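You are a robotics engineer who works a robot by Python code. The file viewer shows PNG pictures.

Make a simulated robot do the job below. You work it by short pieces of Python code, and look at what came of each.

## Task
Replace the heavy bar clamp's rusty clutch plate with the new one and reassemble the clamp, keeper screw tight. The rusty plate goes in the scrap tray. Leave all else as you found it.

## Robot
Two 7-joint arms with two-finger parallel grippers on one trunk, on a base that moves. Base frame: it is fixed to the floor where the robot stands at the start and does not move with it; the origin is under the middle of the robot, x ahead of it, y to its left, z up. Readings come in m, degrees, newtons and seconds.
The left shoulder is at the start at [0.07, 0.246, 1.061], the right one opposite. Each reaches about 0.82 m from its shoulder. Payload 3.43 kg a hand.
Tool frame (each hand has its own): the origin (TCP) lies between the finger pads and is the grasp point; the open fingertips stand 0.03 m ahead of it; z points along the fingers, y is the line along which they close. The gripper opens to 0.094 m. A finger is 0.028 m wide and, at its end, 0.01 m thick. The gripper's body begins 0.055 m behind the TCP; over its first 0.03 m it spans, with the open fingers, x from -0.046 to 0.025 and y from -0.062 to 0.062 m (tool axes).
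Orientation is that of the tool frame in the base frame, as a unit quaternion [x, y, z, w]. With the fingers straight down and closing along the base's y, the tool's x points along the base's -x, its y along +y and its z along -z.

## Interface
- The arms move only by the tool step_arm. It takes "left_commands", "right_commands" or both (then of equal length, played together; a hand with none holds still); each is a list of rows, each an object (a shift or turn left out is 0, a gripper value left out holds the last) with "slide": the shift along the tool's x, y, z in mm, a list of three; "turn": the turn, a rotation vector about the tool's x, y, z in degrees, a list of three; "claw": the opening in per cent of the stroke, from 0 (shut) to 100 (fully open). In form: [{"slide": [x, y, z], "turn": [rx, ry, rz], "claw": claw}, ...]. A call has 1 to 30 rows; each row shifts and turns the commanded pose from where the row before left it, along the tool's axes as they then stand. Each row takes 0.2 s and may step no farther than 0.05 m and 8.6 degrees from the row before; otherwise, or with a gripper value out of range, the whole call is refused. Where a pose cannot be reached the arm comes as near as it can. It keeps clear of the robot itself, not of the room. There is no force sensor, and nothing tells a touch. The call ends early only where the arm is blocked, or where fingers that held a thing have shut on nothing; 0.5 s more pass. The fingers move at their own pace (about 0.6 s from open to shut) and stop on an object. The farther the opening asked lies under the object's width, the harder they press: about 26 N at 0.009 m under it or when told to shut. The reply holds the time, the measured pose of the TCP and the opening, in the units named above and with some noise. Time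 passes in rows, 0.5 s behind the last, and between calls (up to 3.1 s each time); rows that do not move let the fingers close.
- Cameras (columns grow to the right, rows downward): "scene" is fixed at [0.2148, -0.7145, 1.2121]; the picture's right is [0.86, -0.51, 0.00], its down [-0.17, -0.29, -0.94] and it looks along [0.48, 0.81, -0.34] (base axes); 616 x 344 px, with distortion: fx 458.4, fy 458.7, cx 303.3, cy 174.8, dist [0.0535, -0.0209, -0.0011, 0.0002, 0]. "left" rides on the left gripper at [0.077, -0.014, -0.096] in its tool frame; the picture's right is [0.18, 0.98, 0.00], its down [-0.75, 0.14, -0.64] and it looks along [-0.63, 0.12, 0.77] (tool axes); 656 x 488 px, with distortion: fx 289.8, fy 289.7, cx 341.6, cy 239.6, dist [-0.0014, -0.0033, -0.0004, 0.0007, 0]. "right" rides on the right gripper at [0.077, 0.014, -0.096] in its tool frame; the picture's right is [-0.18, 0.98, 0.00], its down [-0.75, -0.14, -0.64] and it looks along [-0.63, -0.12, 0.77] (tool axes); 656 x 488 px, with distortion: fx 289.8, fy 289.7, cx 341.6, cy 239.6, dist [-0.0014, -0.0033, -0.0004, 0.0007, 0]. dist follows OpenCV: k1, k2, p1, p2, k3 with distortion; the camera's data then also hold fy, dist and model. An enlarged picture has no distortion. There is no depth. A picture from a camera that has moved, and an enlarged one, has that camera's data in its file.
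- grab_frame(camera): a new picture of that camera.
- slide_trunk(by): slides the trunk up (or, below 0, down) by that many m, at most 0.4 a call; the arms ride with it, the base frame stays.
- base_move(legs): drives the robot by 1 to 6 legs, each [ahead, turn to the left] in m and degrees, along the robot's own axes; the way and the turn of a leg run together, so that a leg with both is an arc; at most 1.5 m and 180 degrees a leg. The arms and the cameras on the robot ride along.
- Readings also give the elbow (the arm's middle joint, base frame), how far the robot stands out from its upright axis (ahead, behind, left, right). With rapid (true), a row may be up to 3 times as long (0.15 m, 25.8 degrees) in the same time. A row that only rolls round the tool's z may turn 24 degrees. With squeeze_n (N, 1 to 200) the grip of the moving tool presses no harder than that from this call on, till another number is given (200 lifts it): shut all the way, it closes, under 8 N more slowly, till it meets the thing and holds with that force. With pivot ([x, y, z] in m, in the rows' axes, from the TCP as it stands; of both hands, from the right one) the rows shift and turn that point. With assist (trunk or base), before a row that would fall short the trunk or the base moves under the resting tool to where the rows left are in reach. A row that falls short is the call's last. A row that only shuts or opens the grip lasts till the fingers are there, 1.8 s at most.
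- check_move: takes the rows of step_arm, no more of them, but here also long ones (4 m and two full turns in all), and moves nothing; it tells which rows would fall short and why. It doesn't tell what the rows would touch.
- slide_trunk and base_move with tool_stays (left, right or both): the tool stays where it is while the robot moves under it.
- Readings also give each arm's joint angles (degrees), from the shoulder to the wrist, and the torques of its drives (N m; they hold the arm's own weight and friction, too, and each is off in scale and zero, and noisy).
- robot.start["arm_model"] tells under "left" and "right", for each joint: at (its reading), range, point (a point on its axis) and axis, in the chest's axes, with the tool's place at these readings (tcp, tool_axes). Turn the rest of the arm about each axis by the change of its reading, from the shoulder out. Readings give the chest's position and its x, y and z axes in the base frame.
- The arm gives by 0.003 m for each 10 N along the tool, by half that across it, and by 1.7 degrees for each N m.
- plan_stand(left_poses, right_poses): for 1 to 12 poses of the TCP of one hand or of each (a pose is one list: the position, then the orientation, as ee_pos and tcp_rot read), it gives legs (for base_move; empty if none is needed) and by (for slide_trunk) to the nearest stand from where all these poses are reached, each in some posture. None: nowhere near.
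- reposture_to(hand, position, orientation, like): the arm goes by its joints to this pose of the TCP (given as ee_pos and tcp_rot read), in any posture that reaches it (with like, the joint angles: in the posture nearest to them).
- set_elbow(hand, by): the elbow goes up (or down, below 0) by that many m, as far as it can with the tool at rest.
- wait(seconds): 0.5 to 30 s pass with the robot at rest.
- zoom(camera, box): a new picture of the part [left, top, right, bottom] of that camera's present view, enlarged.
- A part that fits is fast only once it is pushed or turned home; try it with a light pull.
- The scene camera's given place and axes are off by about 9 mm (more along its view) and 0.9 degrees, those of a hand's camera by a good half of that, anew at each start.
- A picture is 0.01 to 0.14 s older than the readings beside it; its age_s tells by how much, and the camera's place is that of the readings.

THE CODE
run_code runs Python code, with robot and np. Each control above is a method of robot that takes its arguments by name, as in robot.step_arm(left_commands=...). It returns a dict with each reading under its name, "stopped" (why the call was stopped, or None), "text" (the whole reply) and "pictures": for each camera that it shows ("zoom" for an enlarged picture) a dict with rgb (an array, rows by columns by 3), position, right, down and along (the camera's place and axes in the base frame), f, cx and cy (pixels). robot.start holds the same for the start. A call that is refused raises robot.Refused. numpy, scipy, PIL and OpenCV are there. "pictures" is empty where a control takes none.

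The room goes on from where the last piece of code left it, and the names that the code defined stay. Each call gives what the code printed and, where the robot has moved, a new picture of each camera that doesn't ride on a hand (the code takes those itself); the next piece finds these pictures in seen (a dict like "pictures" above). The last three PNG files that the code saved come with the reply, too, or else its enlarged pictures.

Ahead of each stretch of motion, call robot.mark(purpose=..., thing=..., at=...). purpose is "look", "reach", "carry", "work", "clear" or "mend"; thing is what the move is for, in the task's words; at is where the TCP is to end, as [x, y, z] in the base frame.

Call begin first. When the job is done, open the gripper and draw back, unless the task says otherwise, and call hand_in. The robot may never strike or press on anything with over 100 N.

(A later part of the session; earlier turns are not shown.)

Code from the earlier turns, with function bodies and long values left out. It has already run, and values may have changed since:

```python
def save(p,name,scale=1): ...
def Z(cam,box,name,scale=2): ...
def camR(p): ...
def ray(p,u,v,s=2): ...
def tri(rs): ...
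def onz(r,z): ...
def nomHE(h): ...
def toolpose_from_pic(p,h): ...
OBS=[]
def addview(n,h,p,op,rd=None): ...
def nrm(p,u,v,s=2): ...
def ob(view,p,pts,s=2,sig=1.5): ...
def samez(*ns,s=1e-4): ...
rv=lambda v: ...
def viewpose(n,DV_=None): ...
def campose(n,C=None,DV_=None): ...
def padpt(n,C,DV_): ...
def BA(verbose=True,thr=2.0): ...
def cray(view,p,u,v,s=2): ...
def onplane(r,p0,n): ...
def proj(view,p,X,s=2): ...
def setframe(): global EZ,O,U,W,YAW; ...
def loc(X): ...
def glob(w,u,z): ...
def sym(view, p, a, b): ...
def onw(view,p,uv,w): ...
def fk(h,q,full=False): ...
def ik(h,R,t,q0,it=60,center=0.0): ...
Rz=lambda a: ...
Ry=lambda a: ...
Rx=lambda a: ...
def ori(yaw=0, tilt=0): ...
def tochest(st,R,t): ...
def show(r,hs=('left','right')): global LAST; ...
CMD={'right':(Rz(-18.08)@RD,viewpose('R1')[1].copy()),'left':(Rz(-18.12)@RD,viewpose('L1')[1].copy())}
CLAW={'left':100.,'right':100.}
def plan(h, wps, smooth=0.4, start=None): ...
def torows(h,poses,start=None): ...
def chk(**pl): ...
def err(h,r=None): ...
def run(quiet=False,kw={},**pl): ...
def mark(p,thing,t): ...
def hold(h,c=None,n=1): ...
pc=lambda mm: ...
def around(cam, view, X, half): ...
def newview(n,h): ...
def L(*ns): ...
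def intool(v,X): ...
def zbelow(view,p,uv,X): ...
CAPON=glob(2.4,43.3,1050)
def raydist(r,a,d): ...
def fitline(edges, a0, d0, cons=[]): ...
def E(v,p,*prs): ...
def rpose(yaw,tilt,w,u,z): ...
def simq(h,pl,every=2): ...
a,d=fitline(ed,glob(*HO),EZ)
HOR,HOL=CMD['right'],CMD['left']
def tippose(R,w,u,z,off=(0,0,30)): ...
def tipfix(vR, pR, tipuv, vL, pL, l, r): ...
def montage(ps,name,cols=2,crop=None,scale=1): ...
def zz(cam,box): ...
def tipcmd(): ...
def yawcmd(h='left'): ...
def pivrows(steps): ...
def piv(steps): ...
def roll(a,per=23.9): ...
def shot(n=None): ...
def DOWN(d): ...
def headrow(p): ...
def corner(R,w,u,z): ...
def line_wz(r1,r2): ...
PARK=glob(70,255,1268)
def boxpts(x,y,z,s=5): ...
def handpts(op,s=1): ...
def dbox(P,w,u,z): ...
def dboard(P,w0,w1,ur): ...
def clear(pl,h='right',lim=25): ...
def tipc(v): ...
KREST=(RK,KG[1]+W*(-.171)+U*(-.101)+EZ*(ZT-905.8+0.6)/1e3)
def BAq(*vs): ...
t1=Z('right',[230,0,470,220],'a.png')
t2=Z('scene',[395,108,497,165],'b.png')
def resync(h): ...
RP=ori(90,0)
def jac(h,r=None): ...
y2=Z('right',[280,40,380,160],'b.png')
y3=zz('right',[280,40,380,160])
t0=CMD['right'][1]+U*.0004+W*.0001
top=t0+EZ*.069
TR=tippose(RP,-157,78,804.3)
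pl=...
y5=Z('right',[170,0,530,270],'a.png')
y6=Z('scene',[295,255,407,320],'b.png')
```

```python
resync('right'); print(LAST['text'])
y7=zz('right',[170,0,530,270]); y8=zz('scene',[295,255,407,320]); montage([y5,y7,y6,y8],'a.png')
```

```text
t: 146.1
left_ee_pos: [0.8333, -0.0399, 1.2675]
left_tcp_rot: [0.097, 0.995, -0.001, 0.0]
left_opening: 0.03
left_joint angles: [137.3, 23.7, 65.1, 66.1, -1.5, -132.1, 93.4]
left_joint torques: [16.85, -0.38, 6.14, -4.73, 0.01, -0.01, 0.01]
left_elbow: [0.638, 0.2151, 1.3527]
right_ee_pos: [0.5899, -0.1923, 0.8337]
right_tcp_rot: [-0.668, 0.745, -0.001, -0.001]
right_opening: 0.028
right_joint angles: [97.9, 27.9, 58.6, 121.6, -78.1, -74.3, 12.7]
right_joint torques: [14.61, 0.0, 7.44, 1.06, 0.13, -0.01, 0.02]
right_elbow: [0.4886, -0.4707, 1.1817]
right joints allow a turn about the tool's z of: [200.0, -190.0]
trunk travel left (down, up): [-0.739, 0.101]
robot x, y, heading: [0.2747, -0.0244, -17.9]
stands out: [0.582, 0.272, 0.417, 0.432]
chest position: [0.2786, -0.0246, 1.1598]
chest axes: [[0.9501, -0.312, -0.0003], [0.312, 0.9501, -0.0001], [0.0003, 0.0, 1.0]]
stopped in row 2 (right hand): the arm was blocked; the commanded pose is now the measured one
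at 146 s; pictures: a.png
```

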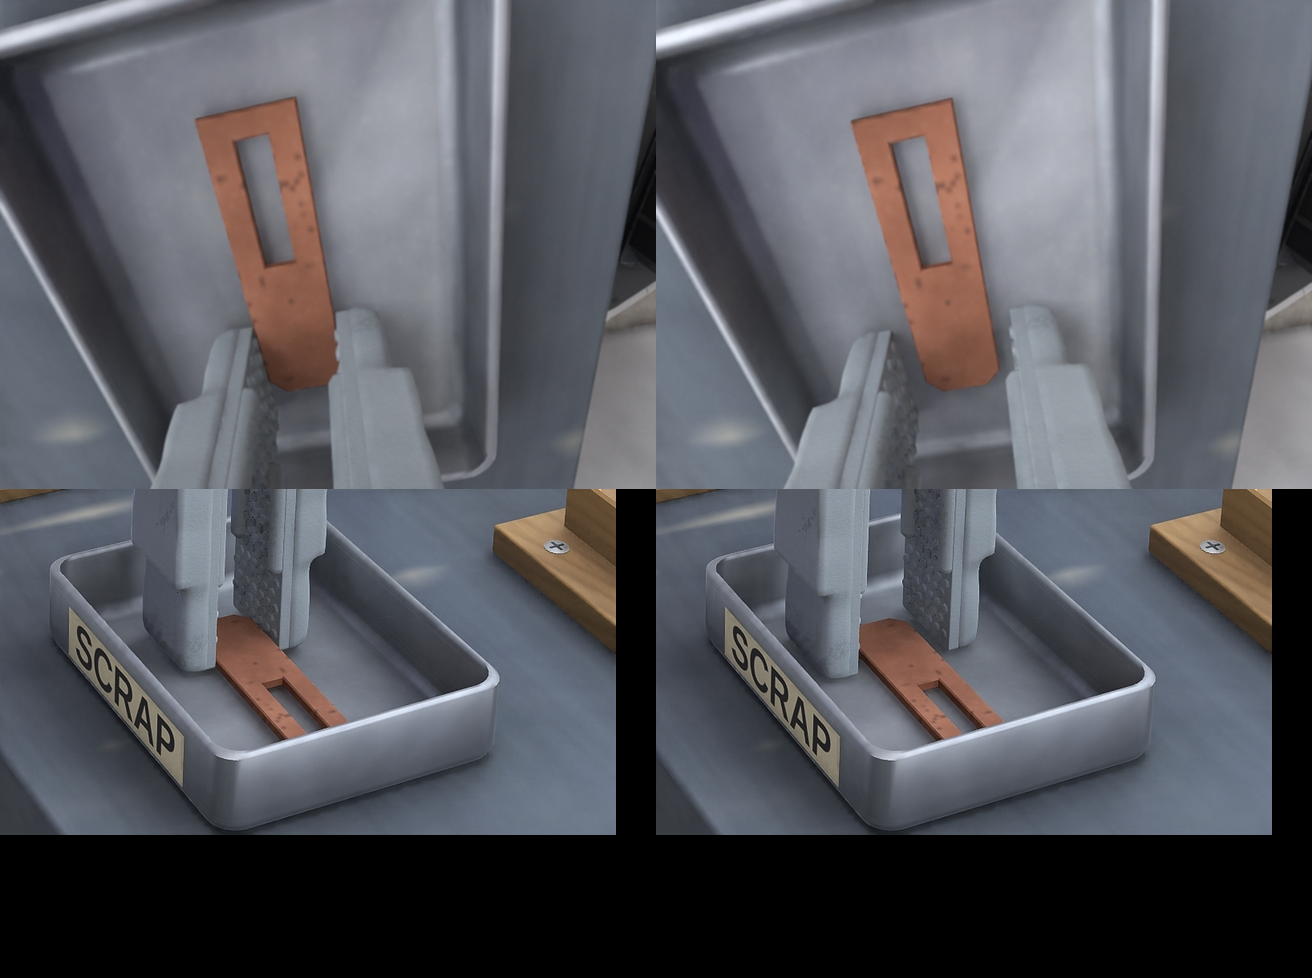

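```python
CMD['right']=(CMD['right'][0],glob(-157,78.3,833.8))
NG=tippose(RP,-176.9,327.8,816.5)
pl=plan('right',[(None,CMD['right'][1]+EZ*.055,120),(*tippose(RP,-175,290,865),220),(None,NG[1]+EZ*.02,140),(None,NG[1]+EZ*.006,50),(*NG,15)])
chk(right=pl); clear(pl)
mark('reach','new clutch plate',NG[1])
run(right=pl)
p=newview('R32','right'); z1_=Z('right',[210,0,510,230],'a.png'); z2_=Z('scene',[240,193,342,250],'b.png')
```

```text
15 rows: every row is in reach
clearance {('tray', 'tips'): (0.0, 0), ('table', 'tips'): (9.2, 0), ('tray', 'fing'): (7.5, 0)}
t 149.2 stopped None base [0.2747, -0.0244, -17.9] chest z 1.1602
  right [-176.5  328.2  846.5] ypr [90.03  0.16 -0.01] op 0.028 q [95.5, -19.6, 67.2, 89.1, -61.9, -77.6, 26.3] tau [11.87, 1.24, 7.92, -1.29, -0.04, 0.09, -0.03] elb [-183.   19. 1174.]
   meas-cmd right [ 0.4  0.4 -0. ] [-0.16 -0.01  0.03] cmd [-176.9  327.8  846.5]
   pic-cmd R32 [0.1 1.  1.5] [-0.2   0.06 -0.01]
a.png 2.12 times; it has an f, cx and cy of its own 613.4 289.3 508.9
b.png 6.04 times; it has an f, cx and cy of its own 2770.0 381.9 -108.6
at 149 s; pictures: scene, a.png, b.png
```

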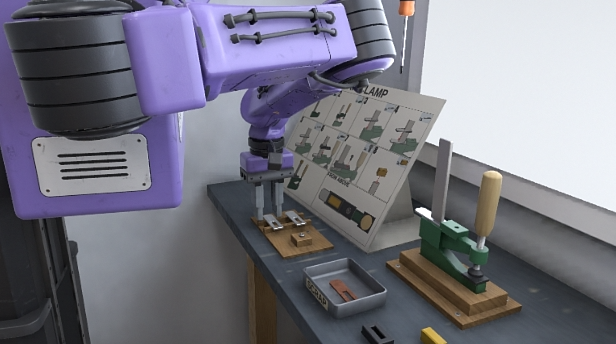

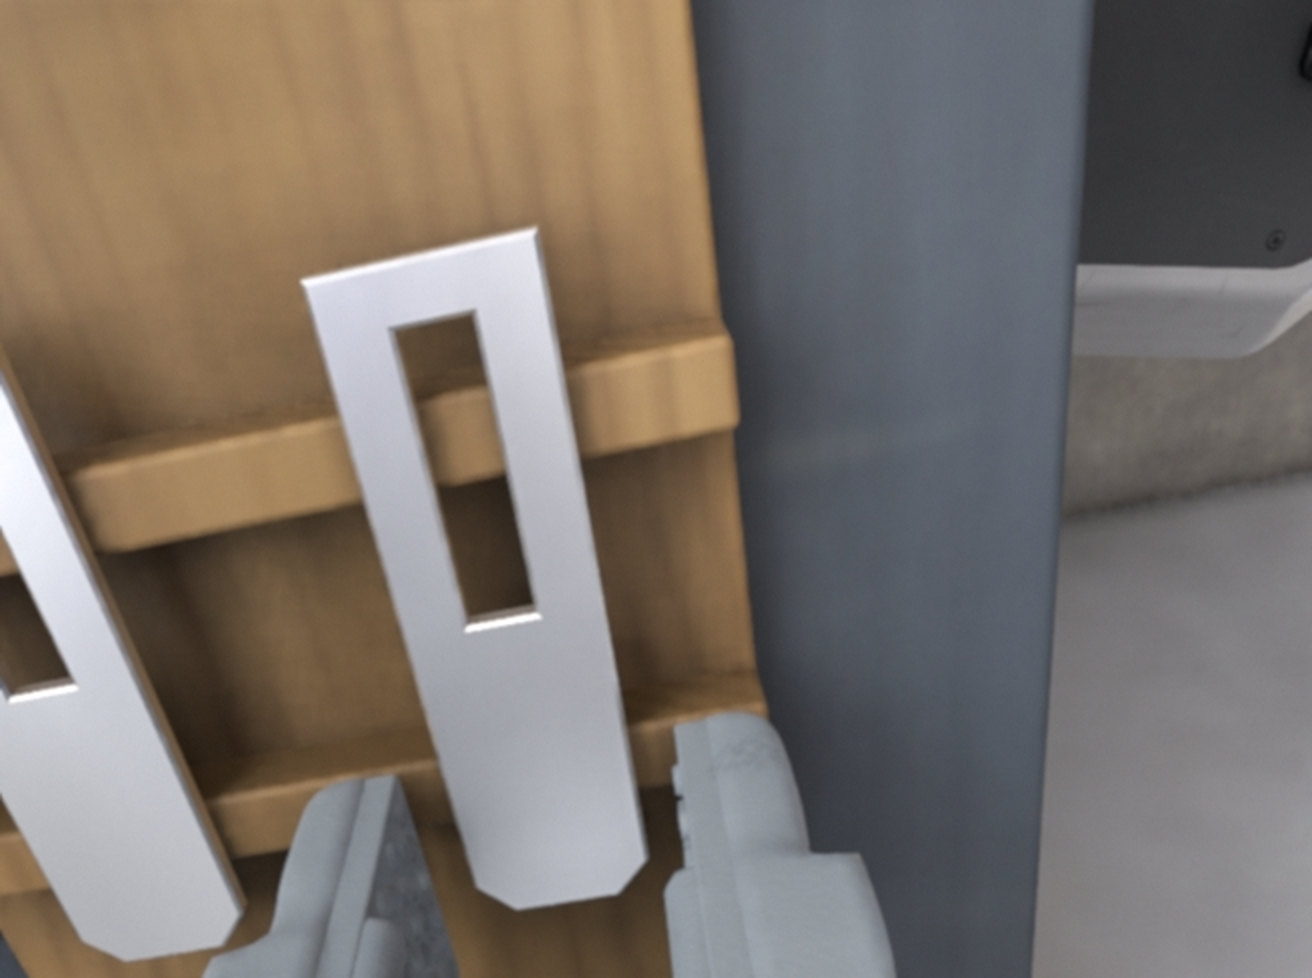

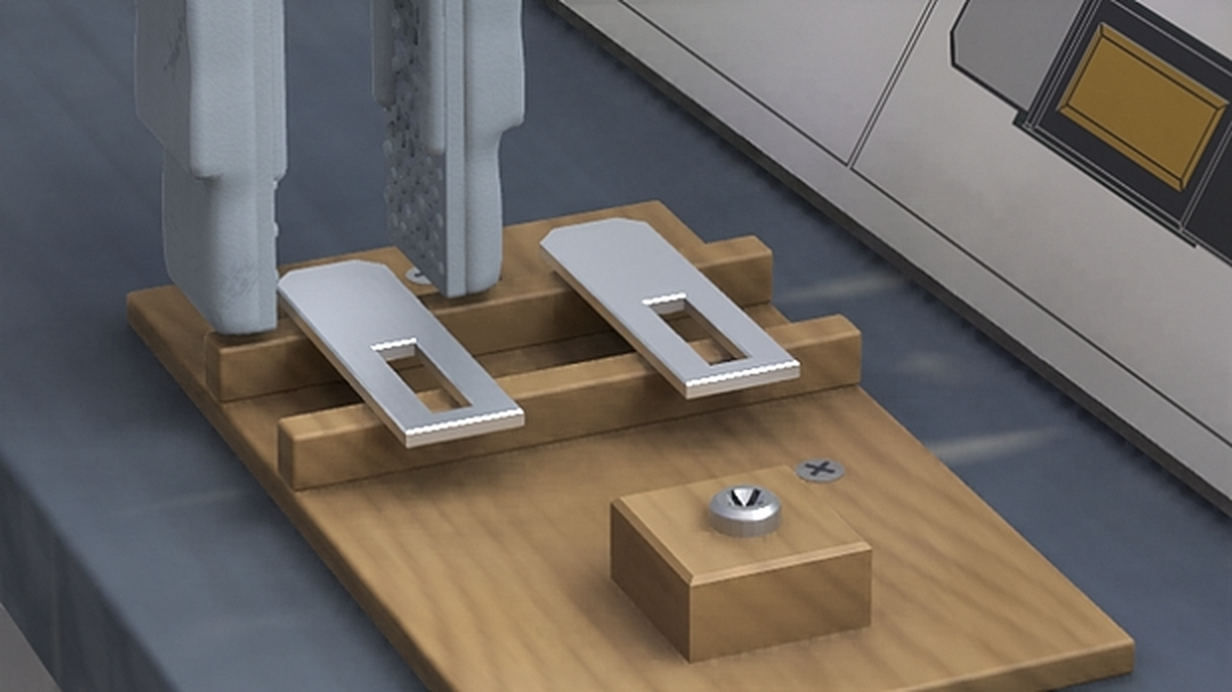

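```python
import inspect
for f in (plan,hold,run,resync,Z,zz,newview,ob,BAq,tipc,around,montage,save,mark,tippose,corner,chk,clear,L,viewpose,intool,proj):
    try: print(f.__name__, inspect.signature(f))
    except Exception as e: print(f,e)
print(CMD['right'][1], loc(CMD['right'][1]), CLAW)
a=Z('right',[230,0,470,220],'a1')
print(a.keys() if hasattr(a,'keys') else type(a))
```

```text
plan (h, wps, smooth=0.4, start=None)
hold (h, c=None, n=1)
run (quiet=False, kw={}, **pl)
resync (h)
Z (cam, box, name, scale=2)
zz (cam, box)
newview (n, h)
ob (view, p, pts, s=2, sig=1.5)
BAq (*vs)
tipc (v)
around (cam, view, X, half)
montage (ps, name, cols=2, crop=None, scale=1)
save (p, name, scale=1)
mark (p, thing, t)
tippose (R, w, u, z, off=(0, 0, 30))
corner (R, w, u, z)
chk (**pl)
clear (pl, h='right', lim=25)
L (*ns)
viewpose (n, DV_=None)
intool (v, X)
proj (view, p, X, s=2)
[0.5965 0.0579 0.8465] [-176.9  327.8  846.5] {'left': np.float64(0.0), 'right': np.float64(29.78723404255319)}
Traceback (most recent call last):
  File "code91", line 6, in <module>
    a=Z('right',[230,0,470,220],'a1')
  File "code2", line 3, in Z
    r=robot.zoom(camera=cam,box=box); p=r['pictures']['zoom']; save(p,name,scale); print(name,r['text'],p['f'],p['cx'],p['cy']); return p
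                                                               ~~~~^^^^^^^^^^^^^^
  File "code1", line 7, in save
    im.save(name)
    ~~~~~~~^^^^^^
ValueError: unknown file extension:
at 149 s; pictures: 325_zoom.png
```

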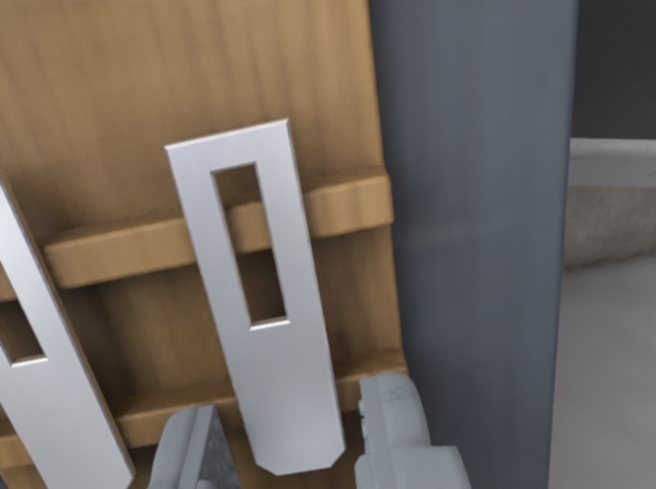

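```python
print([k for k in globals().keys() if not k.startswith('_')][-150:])
print(L('np1','np2','np3','np4'))
import dis
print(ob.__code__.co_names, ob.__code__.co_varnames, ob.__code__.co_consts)
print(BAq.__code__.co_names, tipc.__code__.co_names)
```

```text
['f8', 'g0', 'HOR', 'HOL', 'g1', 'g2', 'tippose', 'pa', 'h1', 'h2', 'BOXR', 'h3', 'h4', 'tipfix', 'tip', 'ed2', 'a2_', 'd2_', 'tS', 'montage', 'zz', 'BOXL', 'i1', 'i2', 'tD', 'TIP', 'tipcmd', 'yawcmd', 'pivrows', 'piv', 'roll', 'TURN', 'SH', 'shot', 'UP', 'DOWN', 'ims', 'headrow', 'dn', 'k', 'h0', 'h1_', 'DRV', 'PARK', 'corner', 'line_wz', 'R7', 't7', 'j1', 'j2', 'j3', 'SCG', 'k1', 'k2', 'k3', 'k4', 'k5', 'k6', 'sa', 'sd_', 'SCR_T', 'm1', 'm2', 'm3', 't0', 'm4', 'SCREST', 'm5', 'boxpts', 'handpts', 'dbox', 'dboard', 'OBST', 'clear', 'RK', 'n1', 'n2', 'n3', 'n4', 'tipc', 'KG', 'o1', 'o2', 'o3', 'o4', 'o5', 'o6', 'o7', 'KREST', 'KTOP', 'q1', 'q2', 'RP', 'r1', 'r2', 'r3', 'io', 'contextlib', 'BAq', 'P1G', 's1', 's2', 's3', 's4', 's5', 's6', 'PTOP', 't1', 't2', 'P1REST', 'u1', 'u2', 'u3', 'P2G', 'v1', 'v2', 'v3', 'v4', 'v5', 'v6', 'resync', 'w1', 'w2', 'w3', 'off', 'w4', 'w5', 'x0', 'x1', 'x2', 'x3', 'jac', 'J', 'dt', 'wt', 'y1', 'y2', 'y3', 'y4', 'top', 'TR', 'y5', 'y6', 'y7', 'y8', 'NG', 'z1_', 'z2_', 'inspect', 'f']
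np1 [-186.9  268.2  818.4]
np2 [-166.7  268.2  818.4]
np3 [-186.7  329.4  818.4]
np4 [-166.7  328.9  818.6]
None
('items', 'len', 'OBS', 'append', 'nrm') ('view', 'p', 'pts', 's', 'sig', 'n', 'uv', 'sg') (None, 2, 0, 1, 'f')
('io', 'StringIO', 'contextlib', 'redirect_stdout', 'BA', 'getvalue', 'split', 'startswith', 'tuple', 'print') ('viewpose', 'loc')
at 149 s; pictures: none, as the robot has not moved
```

```python
ob('R32',z1_,{'np1':(538,226),'np2':(299,280),'np3':(648,859,4),'np4':(477,887,4),'@R32:++':(673,727),'@R32:+-':(397,774)})
ob('S',z2_,{'@R32:++':(277,328,3),'@R32:+-':(447,299,3)})
BAq('R32'); print(tipc('R32')); L('np1','np2','np3','np4')
save(z1_,'a1.png',2); save(z2_,'a2.png',2)
```

```text
rms 0.42971491652368854 cost 94.83261924384816
  big R1 bd4R [-2.2 -1.6]
pad [-0.24  0.8  -0.09] [] +- [0.06 0.04 0.34] []
R32 [-0.03 -0.54  0.35] [-0.01  0.    0.  ]
[-176.6  327.9  817.6]
np1 [-186.9  268.3  818.3]
np2 [-166.7  268.3  818.3]
np3 [-186.7  329.5  818.3]
np4 [-166.7  329.1  818.5]
at 149 s; pictures: a1.png, a2.png
```

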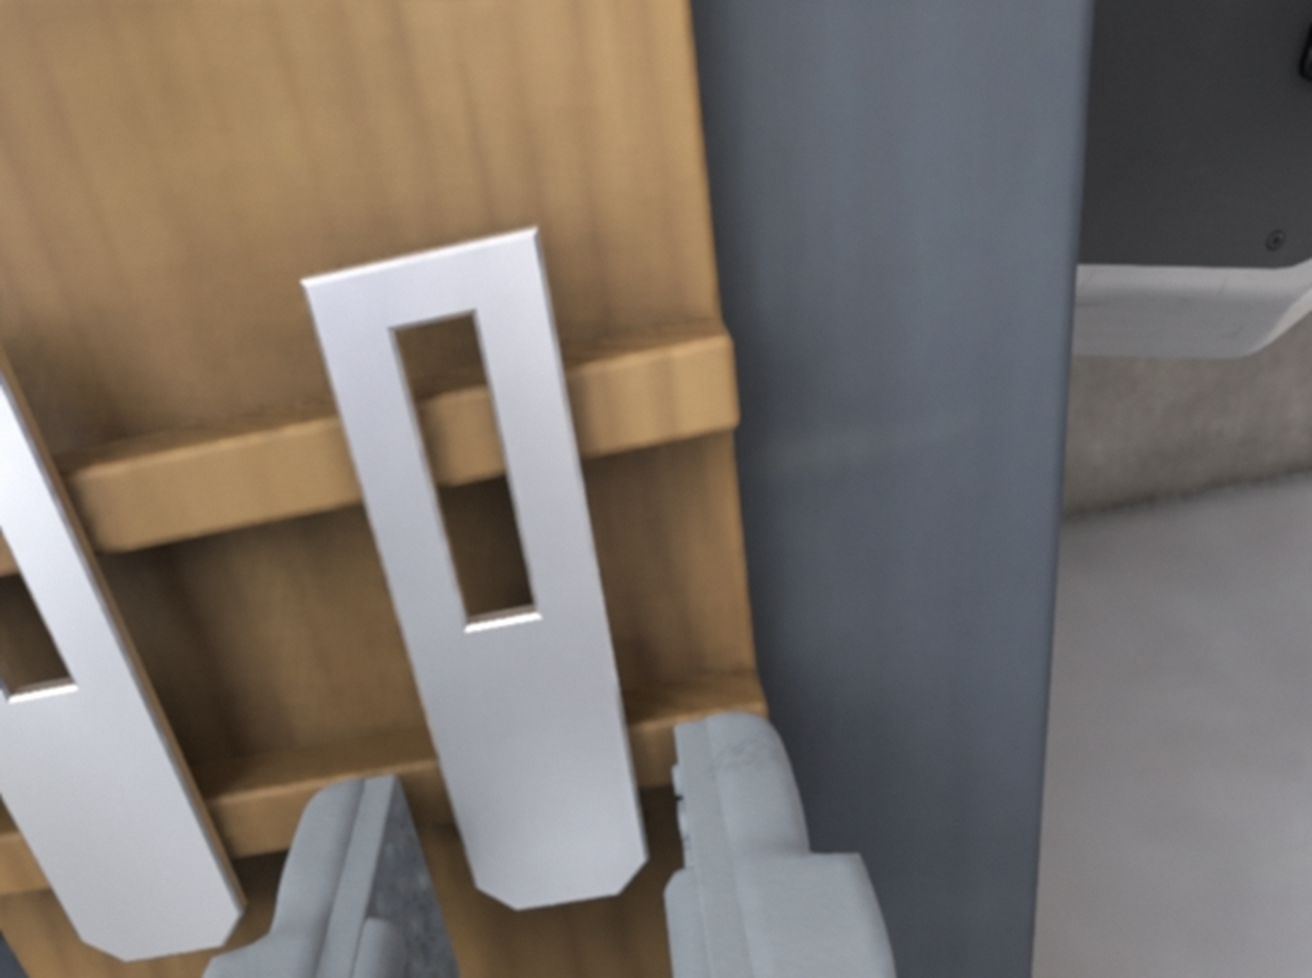

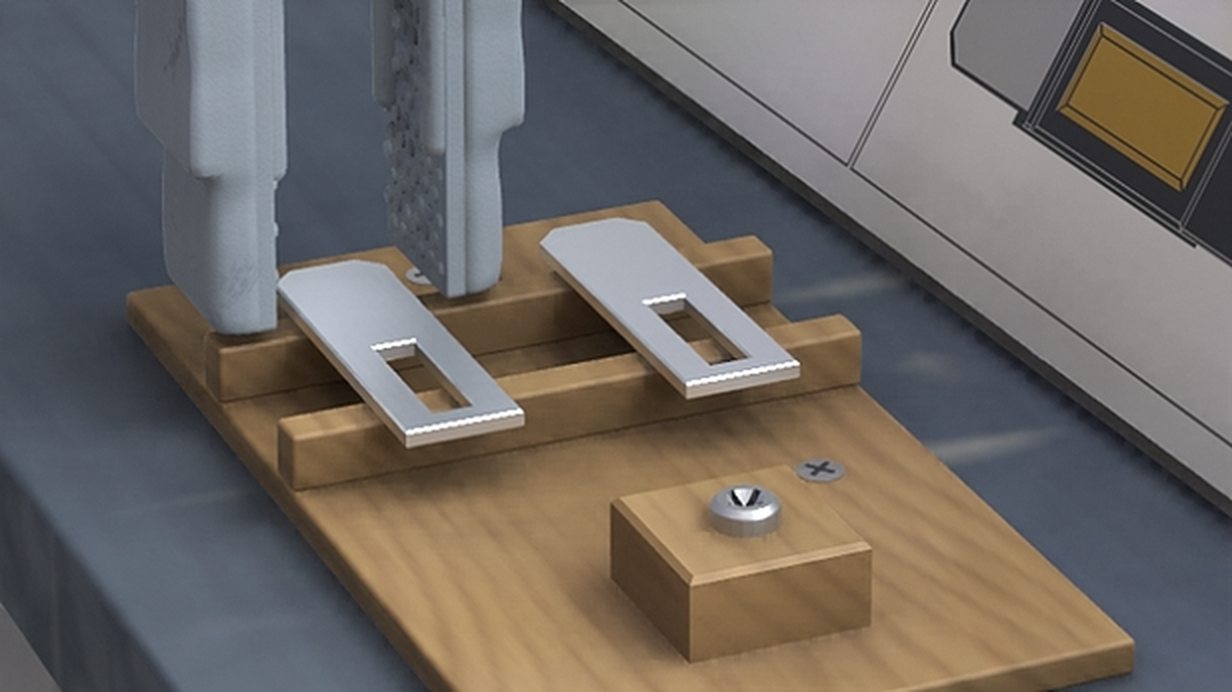

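```python
NG2=tippose(RP,-176.9,327.8,814.9)
mark('reach','new clutch plate',NG2)
r=run(right=plan('right',[(RP,NG2,10)]))
newview('R33','right')
a1=Z('right',[230,0,470,220],'a1.png')
print([k for k in z2_.keys()])
print(z2_.get('box'))
```

```text
Traceback (most recent call last):
  File "code94", line 2, in <module>
    mark('reach','new clutch plate',NG2)
    ~~~~^^^^^^^^^^^^^^^^^^^^^^^^^^^^^^^^
  File "code17", line 52, in mark
    def mark(p,thing,t): robot.mark(purpose=p,thing=thing,at=[round(float(x),4) for x in t])
                                                                    ~~~~~^^^
TypeError: only length-1 arrays can be converted to Python scalars
at 149 s; pictures: none, as the robot has not moved
```

```python
print(NG2); print(NG); print(CMD['right']); print(corner(ori(0,36),0.7,0.2,910.9)); print(KREST, CAPON, HOR, PARK)
print(z2_['cx'],z2_['cy'],z2_['f'])
```

```text
(array([[-0.1092, -0.994 ,  0.    ],
       [-0.994 ,  0.1092,  0.    ],
       [ 0.    ,  0.    , -1.    ]]), array([0.5965, 0.0579, 0.8449]))
(array([[-0.1092, -0.994 ,  0.    ],
       [-0.994 ,  0.1092,  0.    ],
       [ 0.    ,  0.    , -1.    ]]), array([0.5965, 0.0579, 0.8465]))
(array([[-0.1092, -0.994 ,  0.    ],
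       [-0.994 ,  0.1092, -0.    ],
       [ 0.    , -0.    , -1.    ]]), array([0.5965, 0.0579, 0.8465]))
(array([[-0.8042,  0.1092,  0.5843],
       [ 0.0883,  0.994 , -0.0642],
       [-0.5878,  0.    , -0.809 ]]), array([ 0.731 , -0.2865,  0.9434]))
(array([[-0.1058, -0.9936, -0.0385],
       [-0.9337,  0.1126, -0.3398],
       [ 0.342 ,  0.    , -0.9397]]), array([ 0.5637, -0.3031,  0.8338])) [ 0.7436 -0.2445  1.05  ] (array([[ 0.0014, -0.9807,  0.1954],
       [ 0.0068,  0.1954,  0.9807],
       [-1.    , -0.    ,  0.007 ]]), array([ 0.6655, -0.2779,  1.0509])) [ 0.8339 -0.0414  1.268 ]
381.9 -108.6 2770.0
at 149 s; pictures: none, as the robot has not moved
```

```python
mark('reach','new clutch plate',NG2[1])
r=run(right=plan('right',[(*NG2,10)]))
newview('R33','right')
a1=Z('right',[230,0,470,220],'a1.png')
a2=Z('scene',[240,193,342,250],'a2.png')
```

```text
t 150.1 stopped None base [0.2747, -0.0244, -17.9] chest z 1.1603
  right [-177.4  327.3  845.4] ypr [90.03  0.16 -0.01] op 0.028 q [95.4, -19.6, 66.9, 89.2, -62.2, -77.3, 26.2] tau [11.74, 0.82, 7.28, -1.32, 0.08, 0.11, -0.02] elb [-180.   19. 1174.]
   meas-cmd right [-0.5 -0.5  0.5] [-0.16 -0.01  0.03] cmd [-176.9  327.8  844.9]
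   pic-cmd R33 [-0.7 -1.6  2. ] [-0.26 -0.01  0.07]
a1.png 2.21 times; it has an f, cx and cy of its own 641.4 309.7 532.1
a2.png 6.04 times; it has an f, cx and cy of its own 2770.0 381.9 -108.6
at 150 s; pictures: scene, a1.png, a2.png
```

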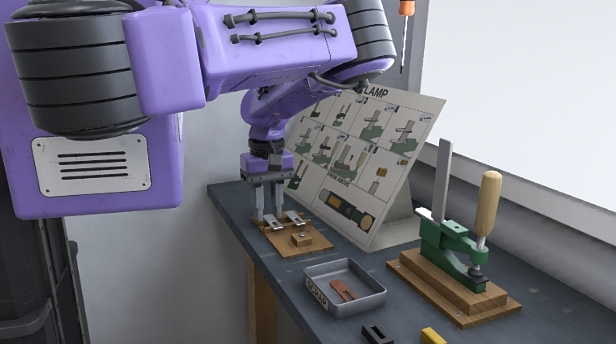

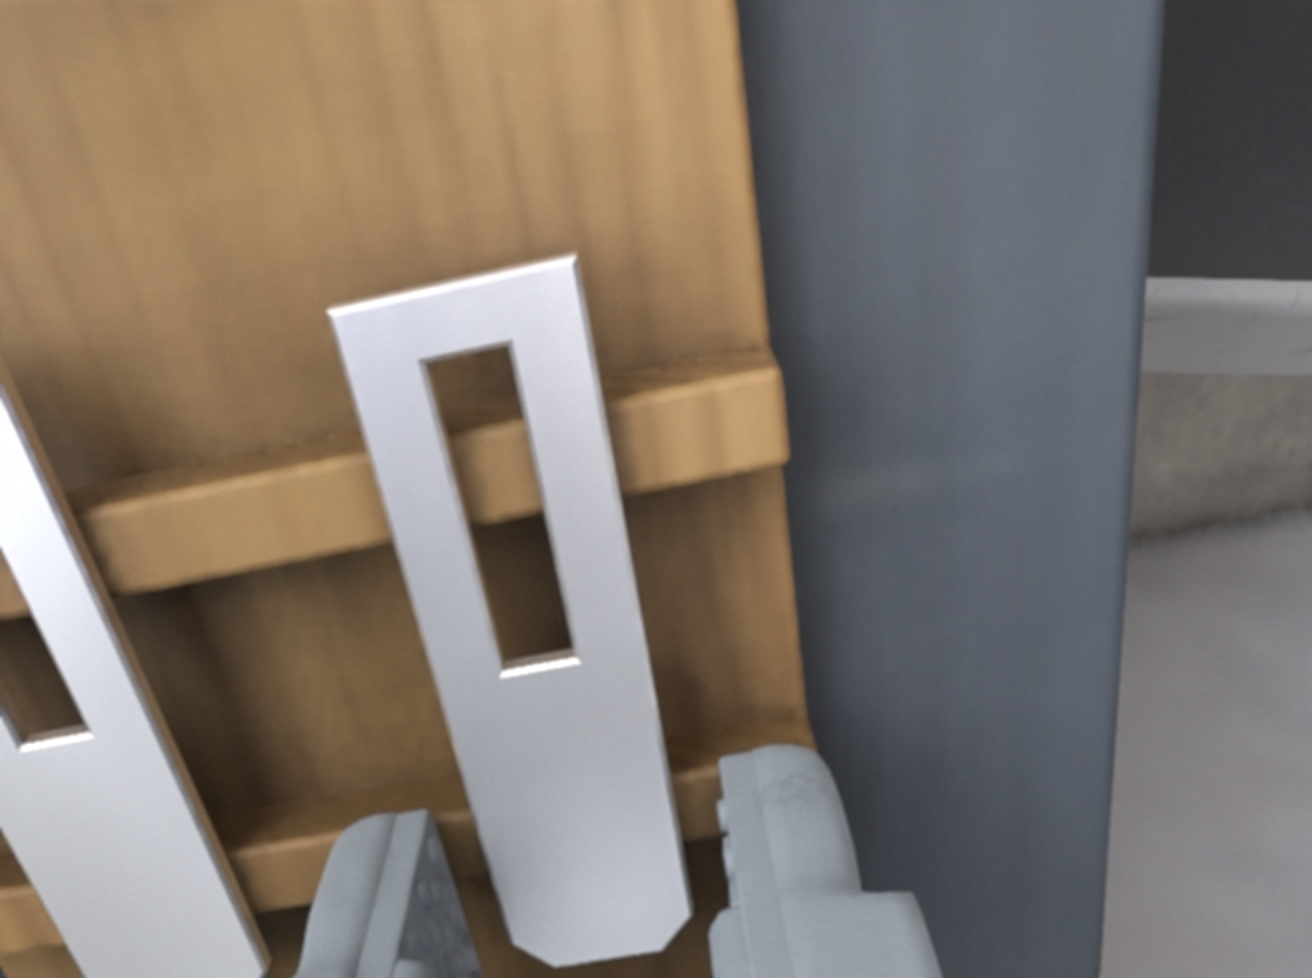

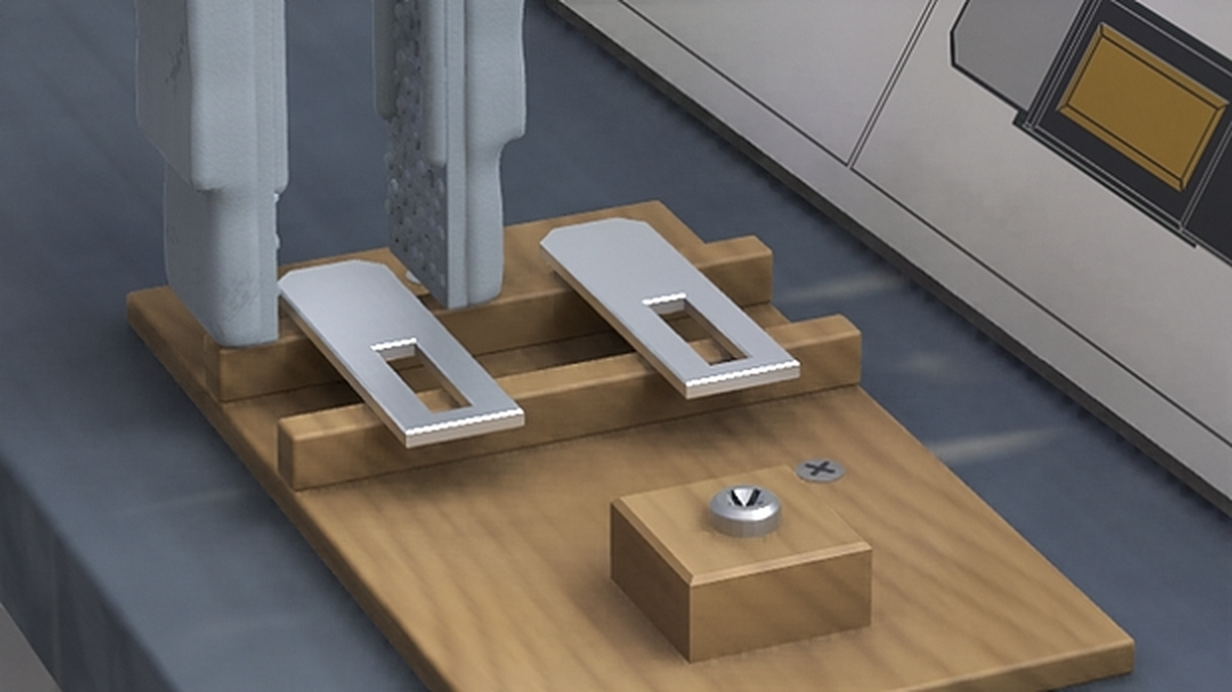

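```python
r=run(right=hold('right',0,1),kw=dict(squeeze_n=18))
newview('R34','right')
a3=Z('right',[230,0,470,220],'a1.png')
a4=Z('scene',[240,193,342,250],'a2.png')
save(t1,'a3.png',2)
```

```text
t 151.3 stopped None base [0.2747, -0.0244, -17.9] chest z 1.1602
  right [-177.3  327.4  845.4] ypr [90.03  0.16 -0.01] op 0.0193 q [95.5, -19.7, 66.9, 89.1, -62.1, -77.3, 26.3] tau [11.72, 0.94, 7.31, -0.95, -0.01, 0.06, -0.01] elb [-182.   21. 1174.]
   meas-cmd right [-0.4 -0.4  0.5] [-0.16 -0.01  0.03] cmd [-176.9  327.8  844.9]
   pic-cmd R34 [-0.6 -1.5  2. ] [-0.32 -0.01  0.06]
a1.png 2.21 times; it has an f, cx and cy of its own 641.4 309.7 532.1
a2.png 6.04 times; it has an f, cx and cy of its own 2770.0 381.9 -108.6
at 151 s; pictures: scene, a1.png, a2.png, a3.png
```

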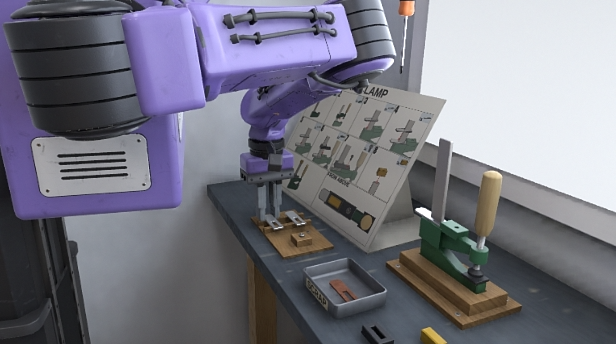

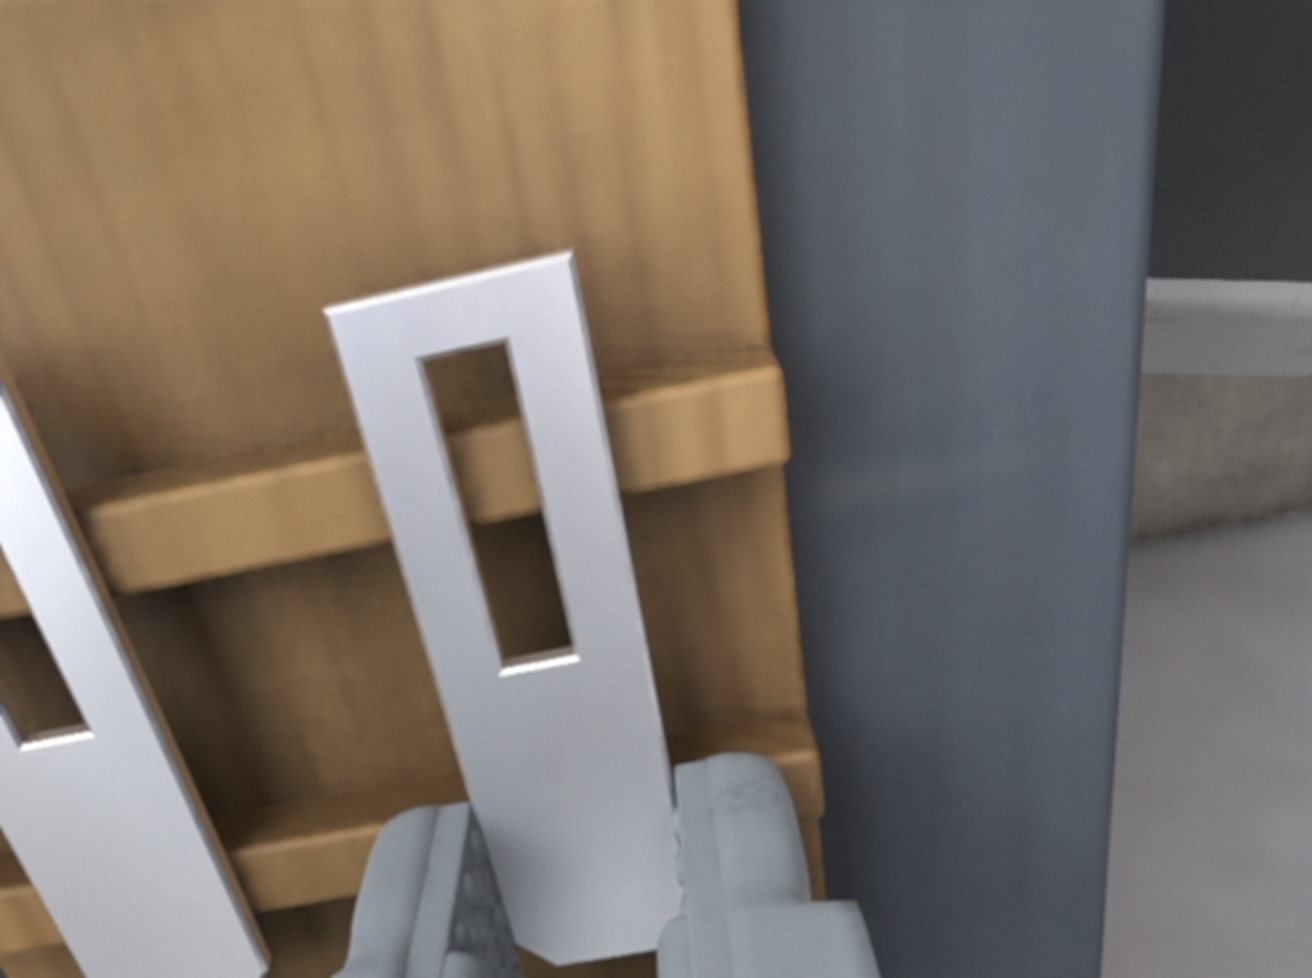

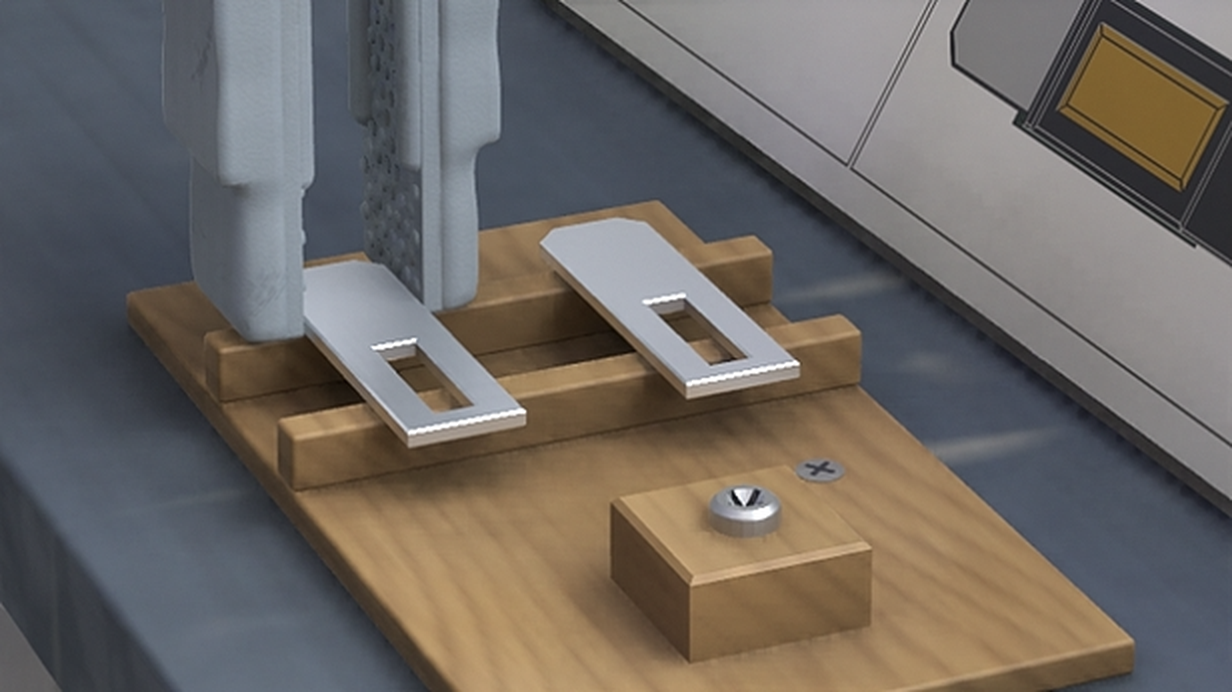

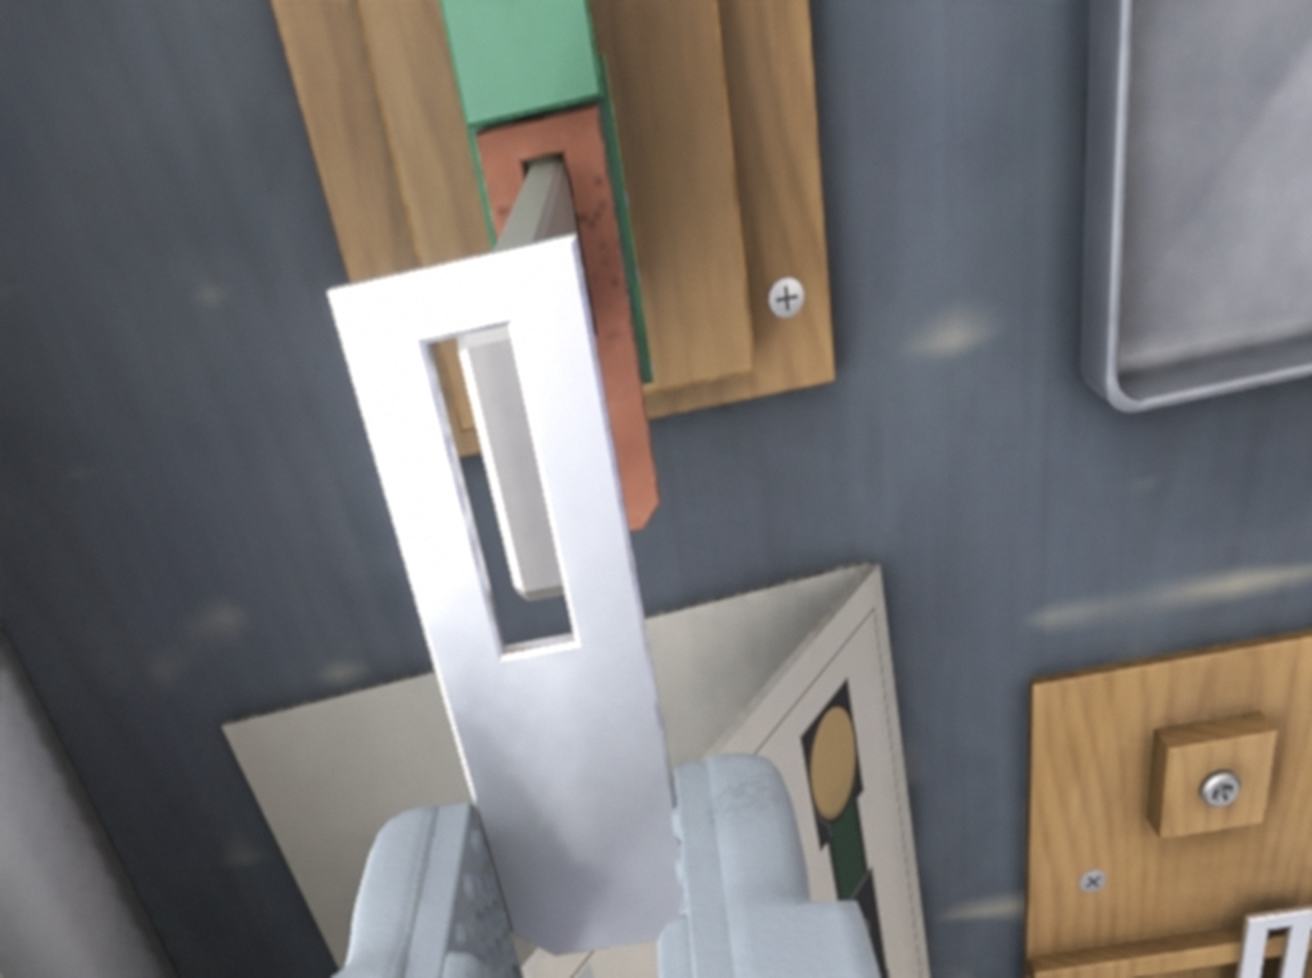

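```python
BT=tippose(RP,2.4,84.2,1036)
wps=[(*tippose(RP,-176.9,327.8,830),50),(*tippose(RP,-150,290,910),180),(*tippose(RP,-60,105,1044),220),(*tippose(RP,-10,86,1042),100),(*BT,40)]
pl=plan('right',wps)
print(len(pl[0]) if isinstance(pl,tuple) else len(pl))
print(clear(pl)); chk(right=pl)
```

```text
17
clearance {('table', 'tips'): (17.0, 0), ('bar', 'tips'): (17.0, 15)}
None
17 rows: every row is in reach
at 151 s; pictures: scene
```

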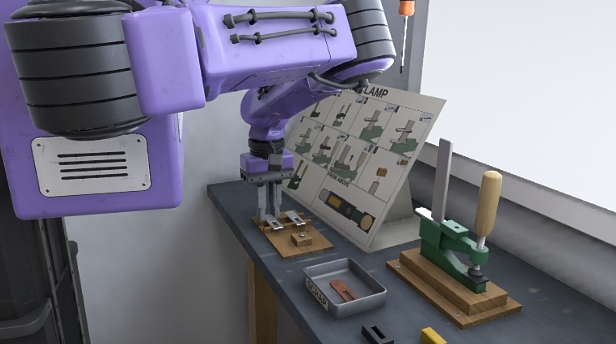

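```python
mark('carry','new clutch plate',tippose(RP,2.4,84.2,901)[1])
r=run(right=pl)
newview('R35','right')
a5=Z('right',[230,0,470,220],'a1.png')
a6=Z('scene',[395,108,497,165],'a2.png')
save(t2,'a3.png',2)
```

```text
t 155.1 stopped None base [0.2747, -0.0244, -17.9] chest z 1.1593
  right [   4.1   84.2 1066.6] ypr [90.03  0.16 -0.01] op 0.0194 q [110.6, 19.5, 80.5, 86.6, -36.0, -108.2, -2.0] tau [17.72, 0.96, 8.43, -2.76, -0.06, 0.1, -0.03] elb [-220. -169. 1255.]
   meas-cmd right [1.7 0.  0.6] [-0.16 -0.01  0.03] cmd [   2.4   84.2 1066. ]
   pic-cmd R35 [-0.8 -0.2  1.9] [-0.32  0.06 -0.06]
a1.png 2.21 times; it has an f, cx and cy of its own 641.4 309.7 532.1
a2.png 6.09 times; it has an f, cx and cy of its own 2792.7 -554.9 405.1
at 155 s; pictures: scene, a1.png, a2.png, a3.png
```

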